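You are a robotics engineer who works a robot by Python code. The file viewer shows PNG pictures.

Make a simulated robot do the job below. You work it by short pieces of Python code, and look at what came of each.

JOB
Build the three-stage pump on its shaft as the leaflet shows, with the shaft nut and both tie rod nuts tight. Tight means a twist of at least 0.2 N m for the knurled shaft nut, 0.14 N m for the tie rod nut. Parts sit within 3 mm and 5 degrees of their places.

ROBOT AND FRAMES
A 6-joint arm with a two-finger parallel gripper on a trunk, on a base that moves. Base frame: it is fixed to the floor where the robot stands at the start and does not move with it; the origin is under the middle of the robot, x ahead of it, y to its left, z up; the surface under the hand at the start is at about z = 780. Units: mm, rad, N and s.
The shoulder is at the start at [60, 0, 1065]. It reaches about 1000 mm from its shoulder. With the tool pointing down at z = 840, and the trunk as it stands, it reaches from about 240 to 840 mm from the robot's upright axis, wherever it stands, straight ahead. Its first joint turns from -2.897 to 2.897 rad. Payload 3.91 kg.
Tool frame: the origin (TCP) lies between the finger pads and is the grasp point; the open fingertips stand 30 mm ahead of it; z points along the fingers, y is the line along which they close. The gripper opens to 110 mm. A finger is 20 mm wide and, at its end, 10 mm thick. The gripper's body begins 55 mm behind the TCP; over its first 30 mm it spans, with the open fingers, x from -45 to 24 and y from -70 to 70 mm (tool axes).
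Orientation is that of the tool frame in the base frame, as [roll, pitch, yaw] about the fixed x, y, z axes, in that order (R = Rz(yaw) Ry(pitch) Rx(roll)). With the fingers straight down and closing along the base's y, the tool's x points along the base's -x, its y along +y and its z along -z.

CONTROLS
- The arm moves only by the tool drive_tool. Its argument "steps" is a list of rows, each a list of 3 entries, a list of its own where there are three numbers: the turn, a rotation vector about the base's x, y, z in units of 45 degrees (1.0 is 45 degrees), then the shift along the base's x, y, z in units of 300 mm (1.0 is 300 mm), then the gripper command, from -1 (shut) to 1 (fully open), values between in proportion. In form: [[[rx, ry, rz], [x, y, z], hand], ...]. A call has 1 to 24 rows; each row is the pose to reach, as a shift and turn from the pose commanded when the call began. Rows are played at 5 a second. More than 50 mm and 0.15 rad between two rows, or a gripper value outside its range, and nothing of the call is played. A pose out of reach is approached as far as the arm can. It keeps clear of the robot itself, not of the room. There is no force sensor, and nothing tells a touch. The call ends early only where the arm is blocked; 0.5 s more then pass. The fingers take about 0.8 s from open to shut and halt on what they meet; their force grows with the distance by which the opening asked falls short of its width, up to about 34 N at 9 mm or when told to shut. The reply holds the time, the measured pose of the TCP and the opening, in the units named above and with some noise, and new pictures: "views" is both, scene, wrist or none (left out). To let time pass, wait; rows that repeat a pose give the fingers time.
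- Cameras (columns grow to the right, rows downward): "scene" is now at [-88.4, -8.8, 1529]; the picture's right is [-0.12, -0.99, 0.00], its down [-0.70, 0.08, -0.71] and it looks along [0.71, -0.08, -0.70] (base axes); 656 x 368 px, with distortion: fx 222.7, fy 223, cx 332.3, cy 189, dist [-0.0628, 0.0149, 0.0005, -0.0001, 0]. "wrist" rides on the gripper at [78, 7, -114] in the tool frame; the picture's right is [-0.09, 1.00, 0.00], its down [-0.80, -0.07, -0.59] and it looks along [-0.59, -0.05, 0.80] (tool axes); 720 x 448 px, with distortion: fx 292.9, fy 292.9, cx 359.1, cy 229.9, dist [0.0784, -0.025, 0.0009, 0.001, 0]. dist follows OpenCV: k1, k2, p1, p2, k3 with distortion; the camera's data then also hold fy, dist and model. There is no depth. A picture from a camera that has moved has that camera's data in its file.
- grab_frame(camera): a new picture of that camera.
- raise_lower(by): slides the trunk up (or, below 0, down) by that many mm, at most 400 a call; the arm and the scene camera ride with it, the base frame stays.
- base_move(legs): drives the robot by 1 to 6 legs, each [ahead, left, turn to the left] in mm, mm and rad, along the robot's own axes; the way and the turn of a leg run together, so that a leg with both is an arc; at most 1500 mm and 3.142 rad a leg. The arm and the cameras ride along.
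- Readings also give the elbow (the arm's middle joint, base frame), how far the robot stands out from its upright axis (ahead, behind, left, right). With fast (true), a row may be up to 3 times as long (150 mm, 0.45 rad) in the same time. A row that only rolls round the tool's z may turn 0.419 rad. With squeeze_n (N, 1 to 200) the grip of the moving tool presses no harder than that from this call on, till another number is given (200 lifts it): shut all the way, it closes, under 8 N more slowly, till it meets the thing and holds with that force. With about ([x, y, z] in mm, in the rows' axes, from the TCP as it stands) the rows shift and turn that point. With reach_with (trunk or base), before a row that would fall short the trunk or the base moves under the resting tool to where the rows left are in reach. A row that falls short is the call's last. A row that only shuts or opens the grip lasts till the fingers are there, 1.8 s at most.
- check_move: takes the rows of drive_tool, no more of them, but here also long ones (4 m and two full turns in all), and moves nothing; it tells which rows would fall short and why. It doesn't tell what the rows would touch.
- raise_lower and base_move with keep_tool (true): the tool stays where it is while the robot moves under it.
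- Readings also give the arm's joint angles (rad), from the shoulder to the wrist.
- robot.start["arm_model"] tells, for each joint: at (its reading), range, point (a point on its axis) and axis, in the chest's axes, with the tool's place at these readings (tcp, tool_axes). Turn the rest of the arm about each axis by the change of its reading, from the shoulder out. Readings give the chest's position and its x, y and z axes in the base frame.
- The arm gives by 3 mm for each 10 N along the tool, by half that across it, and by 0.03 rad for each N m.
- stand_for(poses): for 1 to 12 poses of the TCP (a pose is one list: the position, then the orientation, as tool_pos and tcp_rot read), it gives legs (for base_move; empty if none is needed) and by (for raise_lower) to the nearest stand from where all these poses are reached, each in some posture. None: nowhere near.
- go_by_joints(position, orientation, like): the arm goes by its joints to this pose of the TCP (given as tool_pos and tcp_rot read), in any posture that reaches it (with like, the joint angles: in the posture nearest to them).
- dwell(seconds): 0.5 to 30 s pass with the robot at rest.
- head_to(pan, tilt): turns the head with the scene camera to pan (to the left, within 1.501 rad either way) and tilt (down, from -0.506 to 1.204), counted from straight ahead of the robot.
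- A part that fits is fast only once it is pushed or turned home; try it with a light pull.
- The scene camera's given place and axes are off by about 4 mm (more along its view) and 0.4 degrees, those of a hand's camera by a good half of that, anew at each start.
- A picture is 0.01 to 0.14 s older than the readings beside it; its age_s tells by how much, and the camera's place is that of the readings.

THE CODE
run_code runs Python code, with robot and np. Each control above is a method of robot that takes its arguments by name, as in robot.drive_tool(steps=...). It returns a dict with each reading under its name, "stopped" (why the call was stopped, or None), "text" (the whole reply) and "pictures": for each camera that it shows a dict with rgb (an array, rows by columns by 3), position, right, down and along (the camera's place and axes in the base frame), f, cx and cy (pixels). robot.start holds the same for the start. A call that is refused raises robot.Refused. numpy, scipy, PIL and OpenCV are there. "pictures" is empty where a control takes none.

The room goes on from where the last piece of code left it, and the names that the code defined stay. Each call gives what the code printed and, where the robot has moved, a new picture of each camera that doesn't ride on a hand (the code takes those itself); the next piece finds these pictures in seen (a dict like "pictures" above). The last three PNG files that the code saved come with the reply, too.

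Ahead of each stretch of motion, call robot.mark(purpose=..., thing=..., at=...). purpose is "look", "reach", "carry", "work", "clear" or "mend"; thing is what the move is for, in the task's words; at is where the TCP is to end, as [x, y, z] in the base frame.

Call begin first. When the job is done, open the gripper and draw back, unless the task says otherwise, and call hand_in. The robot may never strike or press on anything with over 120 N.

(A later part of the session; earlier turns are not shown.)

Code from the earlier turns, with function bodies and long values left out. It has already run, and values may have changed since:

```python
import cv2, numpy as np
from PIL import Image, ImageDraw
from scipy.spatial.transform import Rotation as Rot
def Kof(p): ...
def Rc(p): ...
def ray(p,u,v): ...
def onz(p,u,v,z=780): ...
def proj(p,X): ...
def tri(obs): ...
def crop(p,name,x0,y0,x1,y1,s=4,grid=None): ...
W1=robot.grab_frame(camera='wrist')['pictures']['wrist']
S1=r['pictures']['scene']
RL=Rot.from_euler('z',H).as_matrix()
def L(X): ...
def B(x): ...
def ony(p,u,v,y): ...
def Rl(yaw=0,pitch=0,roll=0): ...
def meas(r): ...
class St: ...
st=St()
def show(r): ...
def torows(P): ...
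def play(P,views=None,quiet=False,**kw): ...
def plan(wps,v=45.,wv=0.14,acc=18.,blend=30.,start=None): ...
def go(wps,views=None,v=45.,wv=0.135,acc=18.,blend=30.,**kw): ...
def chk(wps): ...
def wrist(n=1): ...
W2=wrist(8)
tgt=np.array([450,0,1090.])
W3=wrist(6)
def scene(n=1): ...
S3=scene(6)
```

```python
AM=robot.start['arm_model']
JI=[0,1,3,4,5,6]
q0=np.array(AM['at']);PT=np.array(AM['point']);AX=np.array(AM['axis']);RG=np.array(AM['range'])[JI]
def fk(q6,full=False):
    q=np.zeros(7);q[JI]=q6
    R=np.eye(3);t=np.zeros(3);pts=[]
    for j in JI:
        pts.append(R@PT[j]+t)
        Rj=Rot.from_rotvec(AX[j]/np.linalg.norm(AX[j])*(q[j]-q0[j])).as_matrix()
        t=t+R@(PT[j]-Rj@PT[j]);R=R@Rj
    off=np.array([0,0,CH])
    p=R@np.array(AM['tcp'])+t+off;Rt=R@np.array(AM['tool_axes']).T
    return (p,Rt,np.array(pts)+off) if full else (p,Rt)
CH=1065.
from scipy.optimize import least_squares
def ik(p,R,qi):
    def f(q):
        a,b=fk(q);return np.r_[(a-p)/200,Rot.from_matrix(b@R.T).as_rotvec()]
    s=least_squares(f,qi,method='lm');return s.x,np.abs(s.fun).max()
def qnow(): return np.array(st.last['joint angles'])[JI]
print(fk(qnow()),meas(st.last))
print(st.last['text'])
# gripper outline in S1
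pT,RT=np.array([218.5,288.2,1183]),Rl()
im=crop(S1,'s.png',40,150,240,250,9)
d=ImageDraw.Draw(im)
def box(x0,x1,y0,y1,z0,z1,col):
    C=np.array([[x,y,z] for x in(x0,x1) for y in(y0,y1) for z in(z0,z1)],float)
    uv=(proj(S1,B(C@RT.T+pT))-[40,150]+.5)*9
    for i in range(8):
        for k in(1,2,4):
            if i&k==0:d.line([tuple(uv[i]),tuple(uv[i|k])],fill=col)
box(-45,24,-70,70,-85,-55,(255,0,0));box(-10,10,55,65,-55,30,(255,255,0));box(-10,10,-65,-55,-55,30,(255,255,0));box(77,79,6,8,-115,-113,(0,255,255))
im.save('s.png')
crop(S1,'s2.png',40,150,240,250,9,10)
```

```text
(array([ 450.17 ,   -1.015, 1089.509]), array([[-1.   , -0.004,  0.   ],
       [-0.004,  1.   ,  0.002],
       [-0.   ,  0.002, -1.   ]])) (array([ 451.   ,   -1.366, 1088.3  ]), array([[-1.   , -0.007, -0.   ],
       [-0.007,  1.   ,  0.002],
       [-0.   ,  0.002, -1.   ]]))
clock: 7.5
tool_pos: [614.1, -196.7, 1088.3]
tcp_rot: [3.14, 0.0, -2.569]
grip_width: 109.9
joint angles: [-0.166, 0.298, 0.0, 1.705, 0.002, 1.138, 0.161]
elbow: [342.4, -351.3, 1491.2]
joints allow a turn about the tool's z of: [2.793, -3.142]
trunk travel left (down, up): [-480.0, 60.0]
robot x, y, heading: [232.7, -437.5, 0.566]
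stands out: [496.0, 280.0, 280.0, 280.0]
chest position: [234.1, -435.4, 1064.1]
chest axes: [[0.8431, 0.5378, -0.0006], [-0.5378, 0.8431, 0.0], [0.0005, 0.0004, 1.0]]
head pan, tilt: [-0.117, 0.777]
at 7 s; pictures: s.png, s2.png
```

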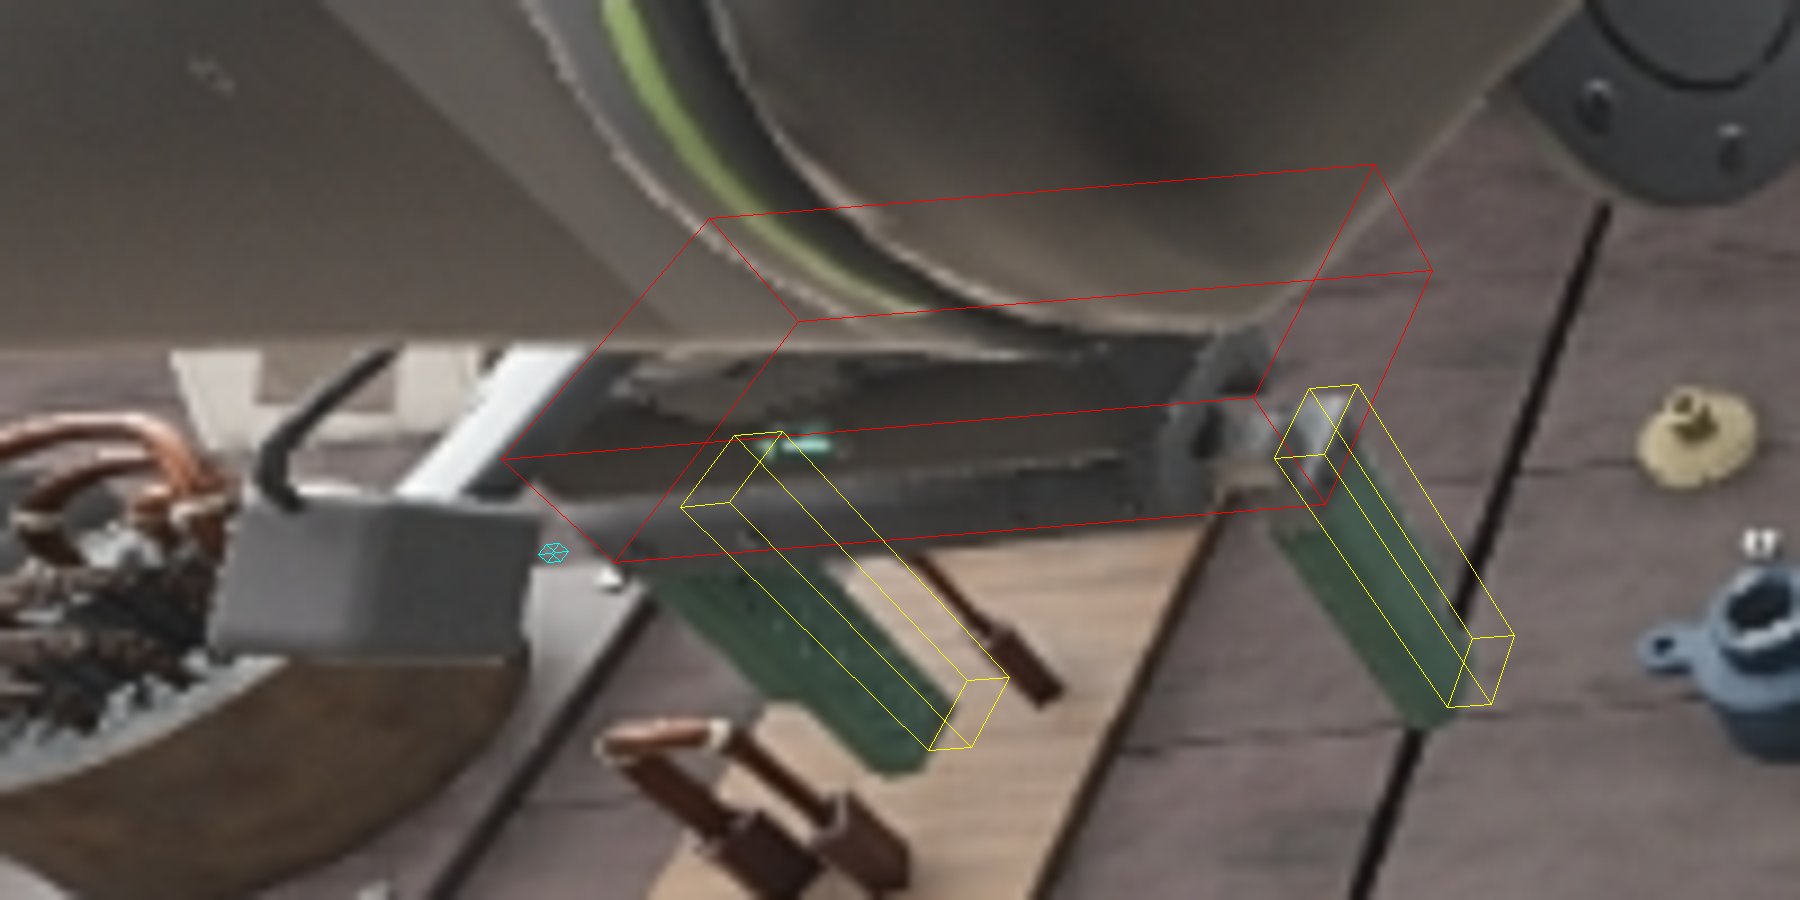

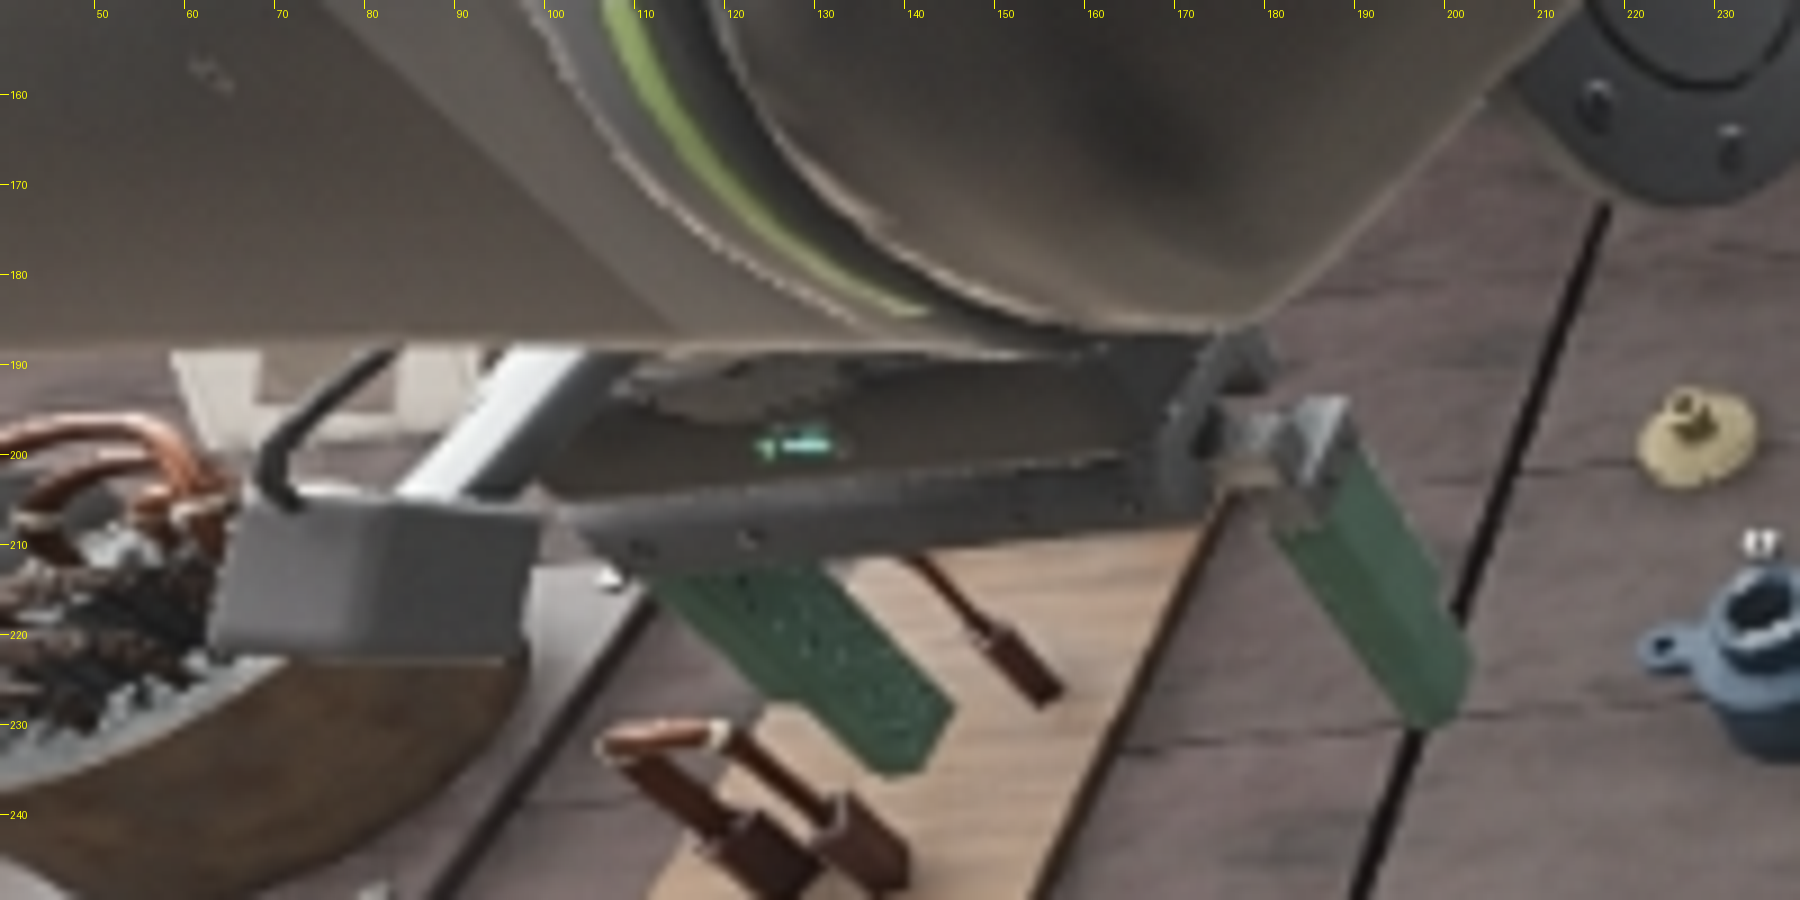

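```python
FL=np.diag([-1.,-1,1])
def Ru(yaw,pitch): return Rl(yaw,pitch)@FL      # camera on the upper side
def allik(p,R):
    out=[]
    az=-np.arctan2(p[1],p[0]-60)
    for q4 in(-2.5,-1.5,0,1.5,2.5):
        for q5 in(-1,1):
            q,e=ik(p,R,[az,.5,1.6,q4,q5,0])
            q=(q+np.pi)%(2*np.pi)-np.pi
            if e<1e-4 and q[2]>0 and abs(q[0]-az)<1.5 and not any(np.abs(q-o).max()<.02 for o in out): out.append(q)
    return out
def pr(n,G,R,gz=20):
    p=np.array(G,float)-R[:,2]*gz
    print(n,[(np.degrees(q).round(0).astype(int).tolist(),'ok' if ((q>RG[:,0])&(q<RG[:,1])).all() else 'LIM') for q in allik(p,R)])
for z in(860,1060):
  for ps,ph in[(0,45),(15,45),(25,45),(25,50),(60,60),(90,60),(-25,45),(-60,60)]: pr(('pump',z,ps,ph),(524,-33,z),Ru(ps,ph))
for ps in(-30,0,30,60): pr(('imp2',ps),(622,-372,806),Ru(ps,45))
for ps in(-30,0,30): pr(('imp1',ps),(659,392,806),Ru(ps,45))
for G in[(430,-235,802),(615,-260,802),(770,-200,802)]:
  for ps in(0,30,60): pr(('dif',G,ps),G,Ru(ps,60))
```

```text
('pump', 860, 0, 45) [([17, 49, 118, 157, 32, 7], 'ok'), ([-6, 49, 121, 8, -35, 178], 'LIM')]
('pump', 860, 15, 45) [([20, 48, 111, 125, 30, 25], 'ok'), ([2, 50, 123, -20, -38, -177], 'LIM')]
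('pump', 860, 25, 45) [([8, 50, 123, -38, -40, -174], 'LIM'), ([20, 47, 107, 106, 32, 35], 'ok')]
('pump', 860, 25, 50) [([10, 53, 124, -36, -47, -178], 'LIM'), ([23, 50, 109, 113, 38, 26], 'ok')]
('pump', 860, 60, 60) [([30, 60, 111, -95, -60, -169], 'ok'), ([27, 57, 93, 76, 63, 34], 'ok')]
('pump', 860, 90, 60) [([31, 64, 91, -129, -74, -158], 'ok'), ([22, 62, 77, 55, 81, 38], 'ok')]
('pump', 860, -25, 45) [([5, 50, 123, -157, 39, -4], 'ok'), ([-12, 47, 111, 59, -30, 153], 'ok')]
('pump', 860, -60, 60) [([-19, 59, 116, -98, 59, -6], 'ok'), ([-19, 56, 97, 96, -59, 149], 'ok')]
('pump', 1060, 0, 45) []
('pump', 1060, 15, 45) [([12, 17, 124, -81, -19, -119], 'ok'), ([5, 15, 107, 45, 20, 122], 'ok')]
('pump', 1060, 25, 45) [([19, 19, 121, -96, -29, -117], 'ok'), ([11, 17, 104, 53, 31, 105], 'ok')]
('pump', 1060, 25, 50) [([17, 20, 124, -82, -31, -130], 'ok'), ([14, 17, 105, 65, 32, 91], 'ok')]
('pump', 1060, 60, 60) [([32, 33, 110, -111, -68, -139], 'ok'), ([25, 31, 93, 66, 70, 62], 'ok')]
('pump', 1060, 90, 60) [([31, 42, 91, -132, -89, -141], 'ok'), ([22, 40, 76, 54, 94, 56], 'ok')]
('pump', 1060, -25, 45) [([2, 15, 107, 132, -22, 62], 'ok'), ([-5, 18, 123, -95, 21, -62], 'ok')]
('pump', 1060, -60, 60) [([-22, 30, 115, -78, 62, -40], 'ok'), ([-17, 28, 97, 110, -64, 117], 'ok')]
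('imp2', -30) [([39, 63, 77, 125, 8, 48], 'ok')]
('imp2', 0) [([40, 67, 87, -71, -29, -143], 'ok'), ([41, 64, 70, 73, 29, 77], 'ok')]
('imp2', 30) [([49, 72, 71, -115, -50, -129], 'ok'), ([43, 70, 56, 56, 55, 72], 'ok')]
('imp2', 60) [([50, 80, 47, -137, -77, -130], 'ok'), ([43, 78, 36, 44, 81, 64], 'ok')]
('imp1', -30) [([-48, 76, 60, -61, 53, -59], 'ok'), ([-42, 74, 46, 127, -57, 102], 'ok')]
('imp1', 0) [([-41, 70, 78, -99, 28, -48], 'ok'), ([-39, 67, 62, 115, -29, 92], 'ok')]
('imp1', 30) [([-29, 66, 70, 136, 1, 44], 'ok'), ([-28, 66, 73, 160, 4, 18], 'ok')]
('dif', (430, -235, 802), 0) [([43, 70, 125, -39, -71, 170], 'ok'), ([59, 67, 110, 119, 58, 4], 'ok')]
('dif', (430, -235, 802), 30) [([58, 68, 113, -88, -60, 179], 'LIM'), ([57, 65, 94, 81, 61, 24], 'ok')]
('dif', (430, -235, 802), 60) [([61, 70, 95, -127, -69, -166], 'ok'), ([52, 68, 80, 56, 76, 31], 'ok')]
('dif', (615, -260, 802), 0) [([40, 66, 87, 123, 42, 26], 'ok'), ([29, 68, 100, -33, -50, -173], 'LIM')]
('dif', (615, -260, 802), 30) [([42, 71, 89, -84, -56, -158], 'ok'), ([42, 69, 71, 82, 56, 47], 'ok')]
('dif', (615, -260, 802), 60) [([46, 78, 66, -120, -75, -144], 'ok'), ([40, 76, 52, 60, 79, 53], 'ok')]
('dif', (770, -200, 802), 0) [([25, 71, 68, 125, 27, 39], 'ok'), ([15, 73, 79, -25, -33, -167], 'ok')]
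('dif', (770, -200, 802), 30) [([28, 77, 70, -81, -48, -141], 'ok'), ([28, 75, 53, 81, 48, 65], 'ok')]
('dif', (770, -200, 802), 60) [([33, 88, 41, -116, -74, -126], 'ok'), ([29, 85, 28, 62, 78, 71], 'ok')]
at 7 s; pictures: none, as the robot has not moved
```

```python
def wristf(n=8):
    ps=[robot.grab_frame(camera='wrist')['pictures']['wrist'] for _ in range(n)]
    p=dict(ps[-1]); p['f32']=np.mean([q['rgb'].astype(np.float32) for q in ps],0); p['rgb']=np.clip(p['f32']+.5,0,255).astype(np.uint8)
    for k in ['position','right','down','along']: 
        A=np.array([q[k] for q in ps]); p[k]=A.mean(0); p[k+'_sd']=A.std(0)
    return p
W3b=wristf(16)
print(W3b['position'],W3['position'],W3b['position_sd'],W3b['along_sd'])
def enh(p,x0,y0,x1,y1,s,lo=None,hi=None):
    a=(p['f32'] if 'f32' in p else p['rgb'].astype(np.float32))[y0:y1,x0:x1]
    lo=np.percentile(a,1) if lo is None else lo;hi=np.percentile(a,99) if hi is None else hi
    a=cv2.resize(a,None,fx=s,fy=s,interpolation=cv2.INTER_CUBIC)
    return np.clip((a-lo)/(hi-lo)*255,0,255).astype(np.uint8)
A=enh(W3b,315,145,355,205,16,60,150);Bq=enh(W3b,315,145,355,205,16,0,255);C=enh(W2,115,0,155,60,16,40,255)
Image.fromarray(np.hstack([A,Bq,C])).save('w.png')
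g=W3b['f32'].mean(2)
for v in range(160,192,4): print(v,g[v,324:344].round(0))
```

```text
[ 544.3 -231.4 1203.3] [ 544.3 -231.4 1203.3] [0. 0. 0.] [0. 0. 0.]
160 [143. 146. 146. 143. 145. 161. 166. 150.  98.  90.  95.  95.  96.  95.
  98. 111. 141. 175. 187. 206.]
164 [152. 154. 153. 155. 159. 157. 152. 119. 100. 104. 102.  99. 101. 104.
 110. 132. 177. 184. 176. 171.]
168 [150. 152. 156. 155. 154. 154. 139. 102.  97. 101. 103. 106. 107. 105.
 114. 131. 157. 167. 168. 168.]
172 [147. 148. 151. 159. 165. 162. 125. 101. 102. 101.  99. 104. 107. 111.
 122. 150. 168. 170. 170. 170.]
176 [123. 145. 147. 155. 167. 143. 101.  94.  98.  97.  98. 102. 103. 106.
 122. 152. 164. 165. 160. 157.]
180 [ 94.  98. 104. 108. 108.  98.  90.  89.  90.  88.  89.  87.  83.  93.
 116. 120. 117. 115. 114. 113.]
184 [ 84.  86.  87.  88.  87.  81.  82.  85.  86.  86.  90.  91.  94. 109.
 111.  99.  96.  96.  95.  94.]
188 [ 90.  91.  91.  91.  89.  92. 107. 130. 128. 116. 103.  99. 114. 129.
 109.  92.  93.  93.  93.  92.]
at 7 s; pictures: w.png
```

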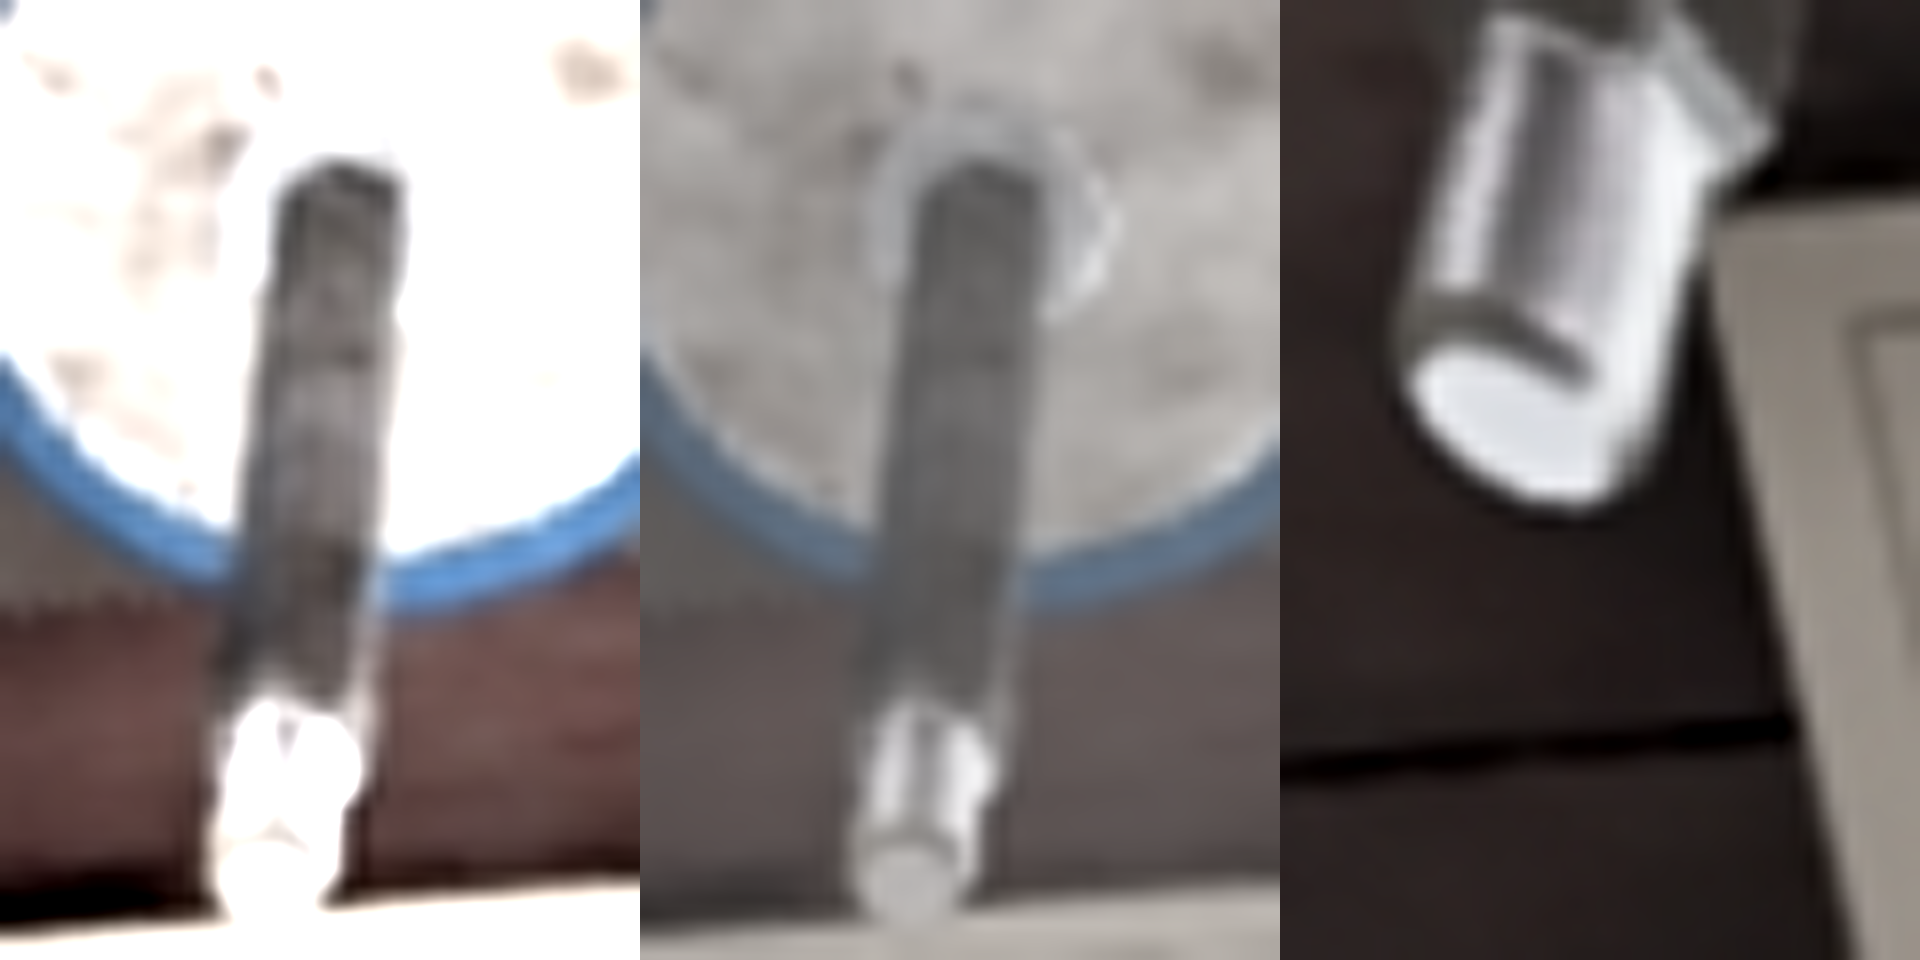

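```python
SH=np.array([524.0,-34.5])
for uv in[(138.3,1),(144.8,8.5),(128,1),(137,3)]: print(L(onz(W2,*uv,931))-L(onz(W2,129,26,944.9)))
def hexov(p,x0,y0,x1,y1,s,c,ang,zs,lo,hi,af=10.):
    im=Image.fromarray(enh(p,x0,y0,x1,y1,s,lo,hi));d=ImageDraw.Draw(im)
    for z in zs:
        a=np.radians(ang+60*np.arange(7));P=np.c_[c[0]+af/np.sqrt(3)*np.cos(a),c[1]+af/np.sqrt(3)*np.sin(a),np.full(7,z)]
        uv=(proj(p,B(P))-[x0,y0]+.5)*s;d.line([tuple(x) for x in uv],fill=(255,0,0))
    d.text((3,3),str(ang),fill=(255,255,0));return np.array(im)
c2=L(onz(W2,129,26,944.9));c3=L(onz(W3,331.3,199.3,944.9));c3b=L(onz(W3,336.2,157.5,837))
row1=np.hstack([hexov(W2,118,0,150,32,12,c2,a,[931],30,255) for a in(0,15,30,45)])
row2=np.hstack([hexov(W3b,318,175,350,207,12,c3,a,[931],50,230) for a in(0,15,30,45)])
row3=np.hstack([hexov(W3b,320,143,352,175,12,c3b,a,[837],50,230) for a in(0,15,30,45)])
Image.fromarray(np.vstack([row1,row2,row3])).save('w.png')
```

```text
[ -4.872   7.601 -13.9  ]
[ -0.259   8.177 -13.9  ]
[ -5.393   1.391 -13.9  ]
[ -3.814   5.91  -13.9  ]
at 7 s; pictures: w.png
```

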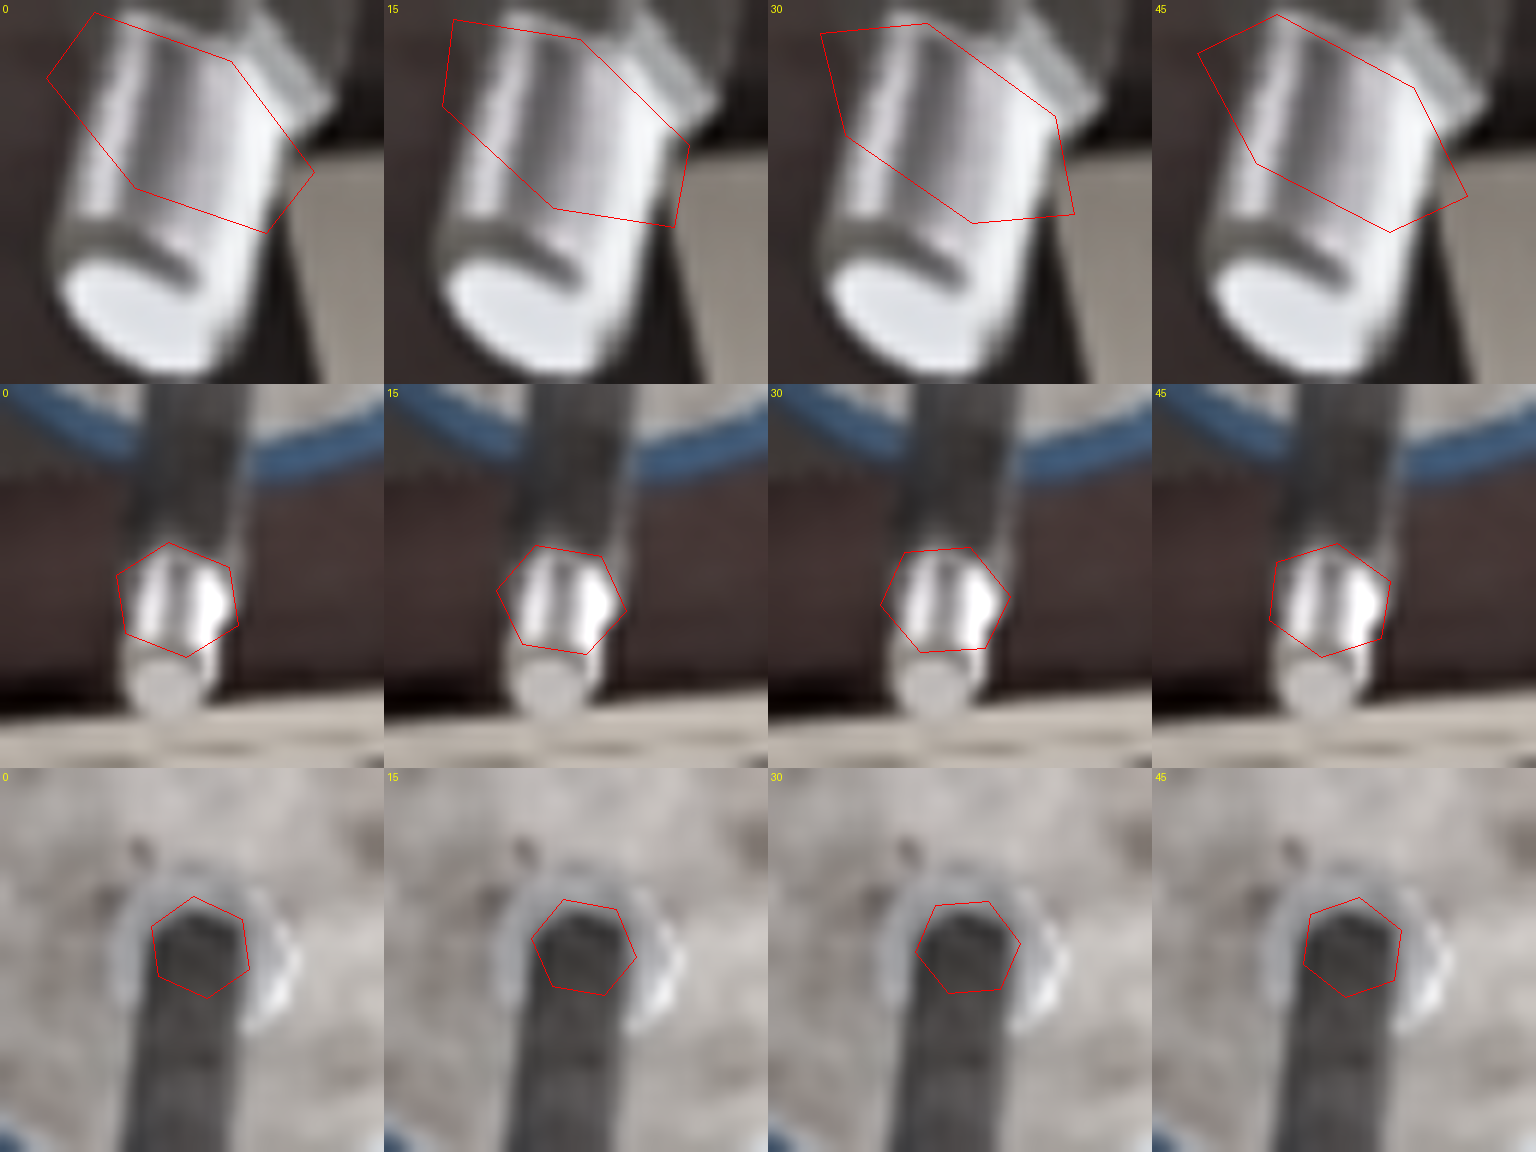

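```python
def boxpts(x0,x1,y0,y1,z0,z1,h=4.):
    g=[np.linspace(a,b,max(2,int((b-a)/h)+1)) for a,b in((x0,x1),(y0,y1),(z0,z1))]
    X=np.stack(np.meshgrid(*g,indexing='ij'),-1);m=np.zeros(X.shape[:3],bool)
    m[[0,-1]]=1;m[:,[0,-1]]=1;m[:,:,[0,-1]]=1;return X[m]
def cylpts(r,z0,z1,h=8.):
    a=np.linspace(0,2*np.pi,int(2*np.pi*r/h),endpoint=False)
    return np.array([[r*np.cos(t),r*np.sin(t),z] for z in np.linspace(z0,z1,int((z1-z0)/h)+1) for t in a])
pT,RT=meas(st.last)
CR=RT.T@RL.T@Rc(W3);CP=RT.T@(L(W3['position'])-pT);print(CR,CP)
CAM=boxpts(-32,32,-23,23,-26,3)@CR.T+np.array([78,7,-114.])
BODY=boxpts(-45,24,-70,70,-85,-55);WR=np.vstack([cylpts(48,-135,-85),cylpts(52,-260,-135),boxpts(40,95,-12,20,-165,-125,6)])
def fing(w): 
    A=np.vstack([boxpts(-10,10,w/2,w/2+10,0,30,2.5),boxpts(-10,10,w/2,w/2+15,-55,0,3)]);return np.vstack([A,A*[1,-1,1]])
OB=dict(rodR=(523.8,-83.5,4,1024),rodL=(523.8,16.3,4,1024),shaft=(524,-33.6,5.8,946),base=(524,-33.6,36,838),
 dA=(432,-235,37,818),dB=(615,-260,37,818),dC=(770,-200,37,818),grey=(450,-415,37,826),impR=(622,-372,28,813),impL=(659,385,28,813),
 head=(503,303,38,852),lug1=(503,353,14,836),lug2=(503,253,14,836),red=(576,165,20,812),knurl=(475,185,15,800))
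def sd(P,skip=()):
    out={}
    for n,(x,y,r_,zt) in OB.items():
        if n in skip: continue
        dr=np.hypot(P[:,0]-x,P[:,1]-y)-r_;dz=P[:,2]-zt
        out[n]=(np.hypot(np.maximum(dr,0),np.maximum(dz,0))+np.minimum(np.maximum(dr,dz),0)).min()
    out['table']=(P[:,2]-780).min()
    e=np.array([np.sin(np.radians(32)),0,np.cos(np.radians(32))]);Q=P-[622,0,780]
    s=Q@e;nn=Q@np.array([e[2],0,-e[0]])
    out['leaflet']=np.sqrt(np.maximum(np.abs(s-152)-152,0)**2+np.maximum(np.abs(Q[:,1]-88)-208,0)**2+nn**2).min()
    return out
def audit(P,skip=(),verbose=False,q=None):
    q=qnow() if q is None else q;worst={};Q=[]
    for p,R,w in P:
        q,e=ik(p,R,q);Q.append(q)
        if e>1e-3: print('IK fail',p)
        _,_,J=fk(q,True)
        ax=J[4]-J[3];q4a=fk_axis4(q);end=J[3]+q4a*(ax@q4a)
        fa=np.linspace(J[3],end,12)
        for nm,X,rad in(('fing',fing(w)@R.T+p,0),('body',BODY@R.T+p,0),('cam',CAM@R.T+p,0),('wrist',WR@R.T+p,0),('fore',fa,58)):
            for k,v in sd(X,skip).items():
                worst[nm+'-'+k]=min(worst.get(nm+'-'+k,1e9),v-rad)
    Q=np.array(Q)
    print('rows',len(P),'q end',np.degrees(Q[-1]).round(0),'maxstep',np.degrees(np.abs(np.diff(Q,axis=0)).max(0)).round(0) if len(Q)>1 else '','lim margin',np.degrees(np.minimum(Q-RG[:,0],RG[:,1]-Q).min(0)).round(0),'min|q5|',np.degrees(np.abs(Q[:,4]).min()).round(0))
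    print({k:round(float(v),1) for k,v in sorted(worst.items(),key=lambda x:x[1])[:6]})
    if verbose: print(np.degrees(Q).round(0))
    return Q[-1]
def fk_axis4(q6):
    q=np.zeros(7);q[JI]=q6;R=np.eye(3)
    for j in(0,1,3): R=R@Rot.from_rotvec(AX[j]/np.linalg.norm(AX[j])*(q[j]-q0[j])).as_matrix()
    return R@AX[4]
def Rr(yaw,pitch,roll): return Rl(yaw,pitch)@Rot.from_euler('z',roll,degrees=True).as_matrix()
def at(G,R,gz=20): return np.array(G,float)-R[:,2]*gz
Rg=Ru(20,50)
for sgn in(1,-1):
    wps=[((470,-130,1100),Rr(7,12,sgn*60),None),((560,-300,1020),Rr(14,32,sgn*125),None),(at((622,-372,870),Rg),Rg,50)]
    audit(plan(wps))
```

```text
[[-0.088 -0.801 -0.592]
 [ 0.996 -0.07  -0.053]
 [ 0.001 -0.594  0.804]] [  77.468    8.836 -114.986]
rows 24 q end [44. 62. 63. 64. 50. 74.] maxstep [4. 4. 2. 5. 2. 5.] lim margin [120.  56.  54. 100.  50.  98.] min|q5| 45.0
{'fing-impR': 42.9, 'fing-rodL': 53.0, 'fing-rodR': 54.2, 'fing-dB': 56.4, 'fing-table': 75.9, 'body-grey': 78.3}
rows 28 q end [  44.   62.   63.   64.   50. -286.] maxstep [ 3.  3.  3.  5.  3. 13.] lim margin [ 120.   56.   53.  100.   50. -114.] min|q5| 42.0
{'fing-impR': 42.9, 'fing-rodR': 52.8, 'fing-dB': 56.4, 'fing-table': 75.9, 'fing-rodL': 77.7, 'body-grey': 78.3}
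at 7 s; pictures: none, as the robot has not moved
```

```python
LOG=[]
def snap(n=6,name=None):
    p=wristf(n);p['tool']=meas(st.last);p['cmd']=(st.p.copy(),st.R.copy());p['w']=st.last['grip_width'];LOG.append(p);return p
Rg=Ru(20,50)
wps=[((470,-130,1100),Rr(7,12,60),90),((560,-300,1020),Rr(14,32,125),70),(at((622,-372,860),Rg),Rg,56)]
robot.mark(purpose='reach',thing='first impeller',at=B(at((622,-372,806),Rg)).tolist())
r=go(wps)
W4=snap()
crop(W4,'w2.png',0,0,720,448,2,50)
u,v=proj(W4,B((622,-372,812)))[0].astype(int);print(u,v)
crop(W4,'w.png',u-60,v-60,u+60,v+60,10,10)
```

```text
t 13.7 pos [ 608.3 -376.5  873. ] err [0.7 0.7 0.1] roterr [ 0.001 -0.003  0.   ] w 55.9 stop None q [0.778, 1.093, 0.0, 1.112, 1.138, 0.866, 1.26]
365 219
at 14 s; pictures: scene, w2.png, w.png
```

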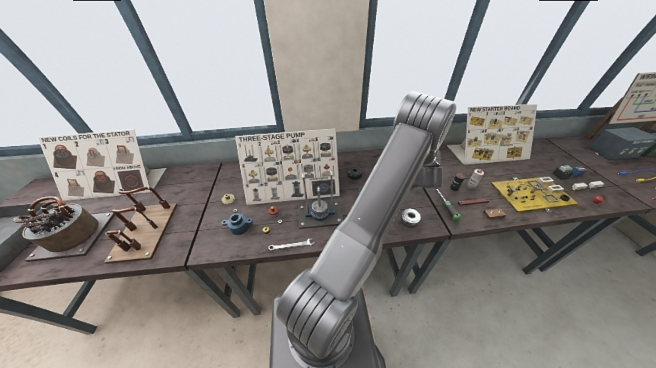

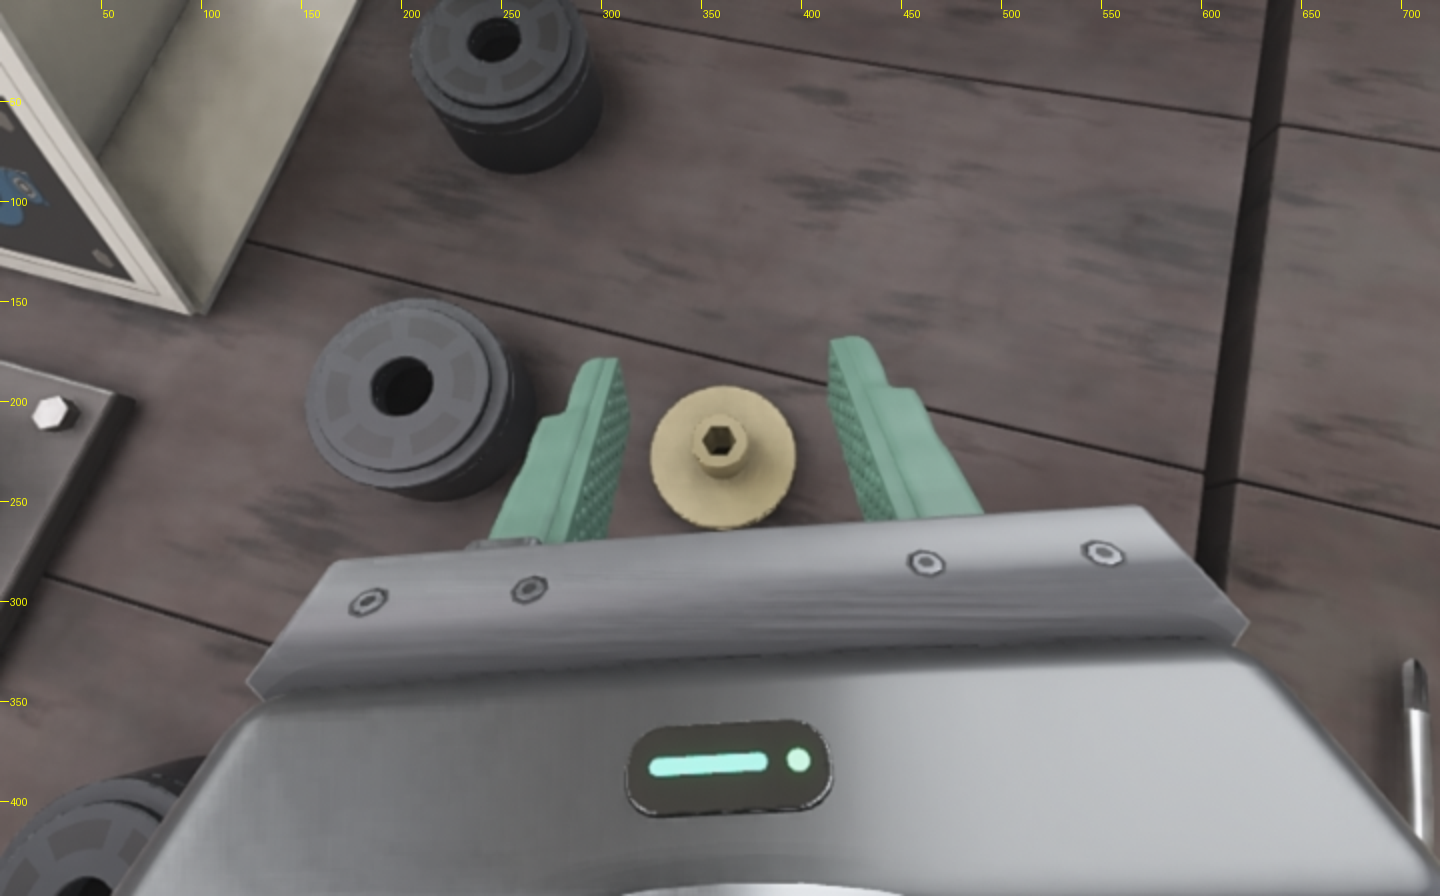

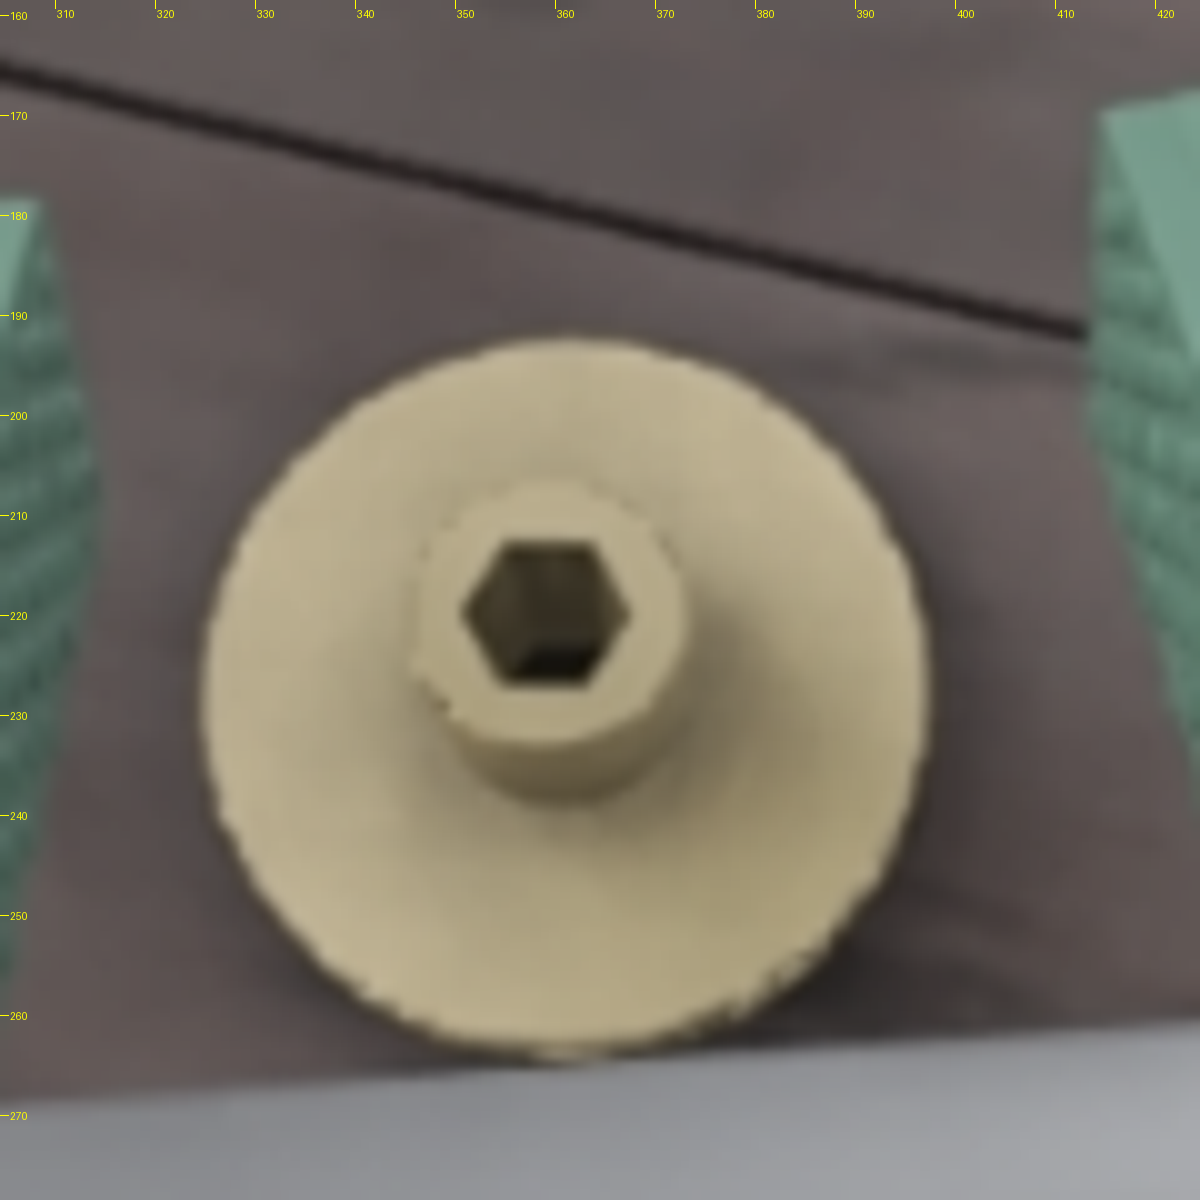

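```python
S4=scene(6)
crop(S4,'s.png',190,110,400,270,8,20)
from scipy.ndimage import map_coordinates, gaussian_filter
def img(p): return p['f32'] if 'f32' in p else p['rgb'].astype(np.float32)
def shape(c,z,r_,ang=None,n=72,arc=(0,360)):
    if ang is None:
        a=np.radians(np.linspace(arc[0],arc[1],n,endpoint=False));N=np.c_[np.cos(a),np.sin(a),0*a]
        return np.array([c[0],c[1],z])+r_*N,N
    P=[];N=[]
    for k in range(6):
        a=np.radians(ang+30+60*k);nn=np.array([np.cos(a),np.sin(a),0]);t=np.array([-nn[1],nn[0],0])
        for s in np.linspace(-.4,.4,7): P.append(np.array([c[0],c[1],z])+r_*nn+t*s*r_);N.append(nn)
    return np.array(P),np.array(N)
def edges(p,P,N,rng=2.5,sign=0):
    I=img(p);uv=proj(p,B(P));T=np.cross([0,0,1],N);t=proj(p,B(P+.1*T))-uv;t/=np.linalg.norm(t,axis=1)[:,None]
    n=np.c_[t[:,1],-t[:,0]];n*=np.sign(((proj(p,B(P+.1*N))-uv)*n).sum(1))[:,None]
    s=np.arange(-rng-1,rng+1.01,.1);Q=uv[:,None]+n[:,None]*s[None,:,None]
    V=np.stack([map_coordinates(I[...,c],[Q[...,1],Q[...,0]],order=3,mode='nearest') for c in range(3)],-1)
    D=gaussian_filter(V,(0,4,0),order=(0,1,0))*10
    G=np.linalg.norm(D,axis=2) if sign==0 else sign*D.mean(2)
    k=G[:,10:-10].argmax(1)+10
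    return uv+n*s[k][:,None],n,G[np.arange(len(k)),k]
def fitshape(p,c,z,r_,ang=None,arc=(0,360),rng=2.5,sign=0,fixr=False,it=3,draw=None):
    x=np.array([c[0],c[1],r_,ang or 0.],float)
    mk=lambda x: shape(x[:2],z,r_ if fixr else x[2],None if ang is None else x[3],arc=arc)
    for i in range(it):
        E,n,g=edges(p,*mk(x),rng=rng if i==0 else min(rng,1.5),sign=sign);wt=np.sqrt(np.clip(g/np.percentile(g,60),0,1))
        s=least_squares(lambda x:((proj(p,B(mk(x)[0]))-E)*n).sum(1)*wt,x,loss='soft_l1',f_scale=.2,diff_step=1e-5);x=s.x
    uv=proj(p,B((x[0],x[1],z)))[0]
    return dict(c=x[:2].round(2),r=round(x[2],2),ang=round(x[3],1),uv=uv.round(2),rms=round(float(np.sqrt(np.mean(s.fun**2))),2),P=mk(x)[0])
def pf(n,f): print(n,{k:v for k,v in f.items() if k!='P'})
c=L(onz(W4,359,220,811))
f=fitshape(W4,c,811,5.3,ang=45);pf('hex',f)
f2=fitshape(W4,c,811,9.5);pf('hub',f2)
for z in (788,790,792): pf('disc',fitshape(W4,L(onz(W4,361,228,z)),z,27,arc=(-100,150)))
crop(W4,'w.png',0,0,320,260,5,20)
```

```text
hex {'c': array([ 620.67, -367.81]), 'r': np.float64(5.14), 'ang': np.float64(44.6), 'uv': array([359.06, 219.83]), 'rms': 0.06}
hub {'c': array([ 620.62, -368.03]), 'r': np.float64(9.26), 'ang': np.float64(0.0), 'uv': array([359.34, 219.98]), 'rms': 0.3}
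disc {'c': array([ 621.36, -367.28]), 'r': np.float64(27.74), 'ang': np.float64(0.0), 'uv': array([360.7 , 226.83]), 'rms': 0.13}
disc {'c': array([ 620.91, -367.54]), 'r': np.float64(27.48), 'ang': np.float64(0.0), 'uv': array([360.7 , 226.84]), 'rms': 0.14}
disc {'c': array([ 620.45, -367.81]), 'r': np.float64(27.23), 'ang': np.float64(0.0), 'uv': array([360.7 , 226.85]), 'rms': 0.13}
at 14 s; pictures: s.png, w.png
```

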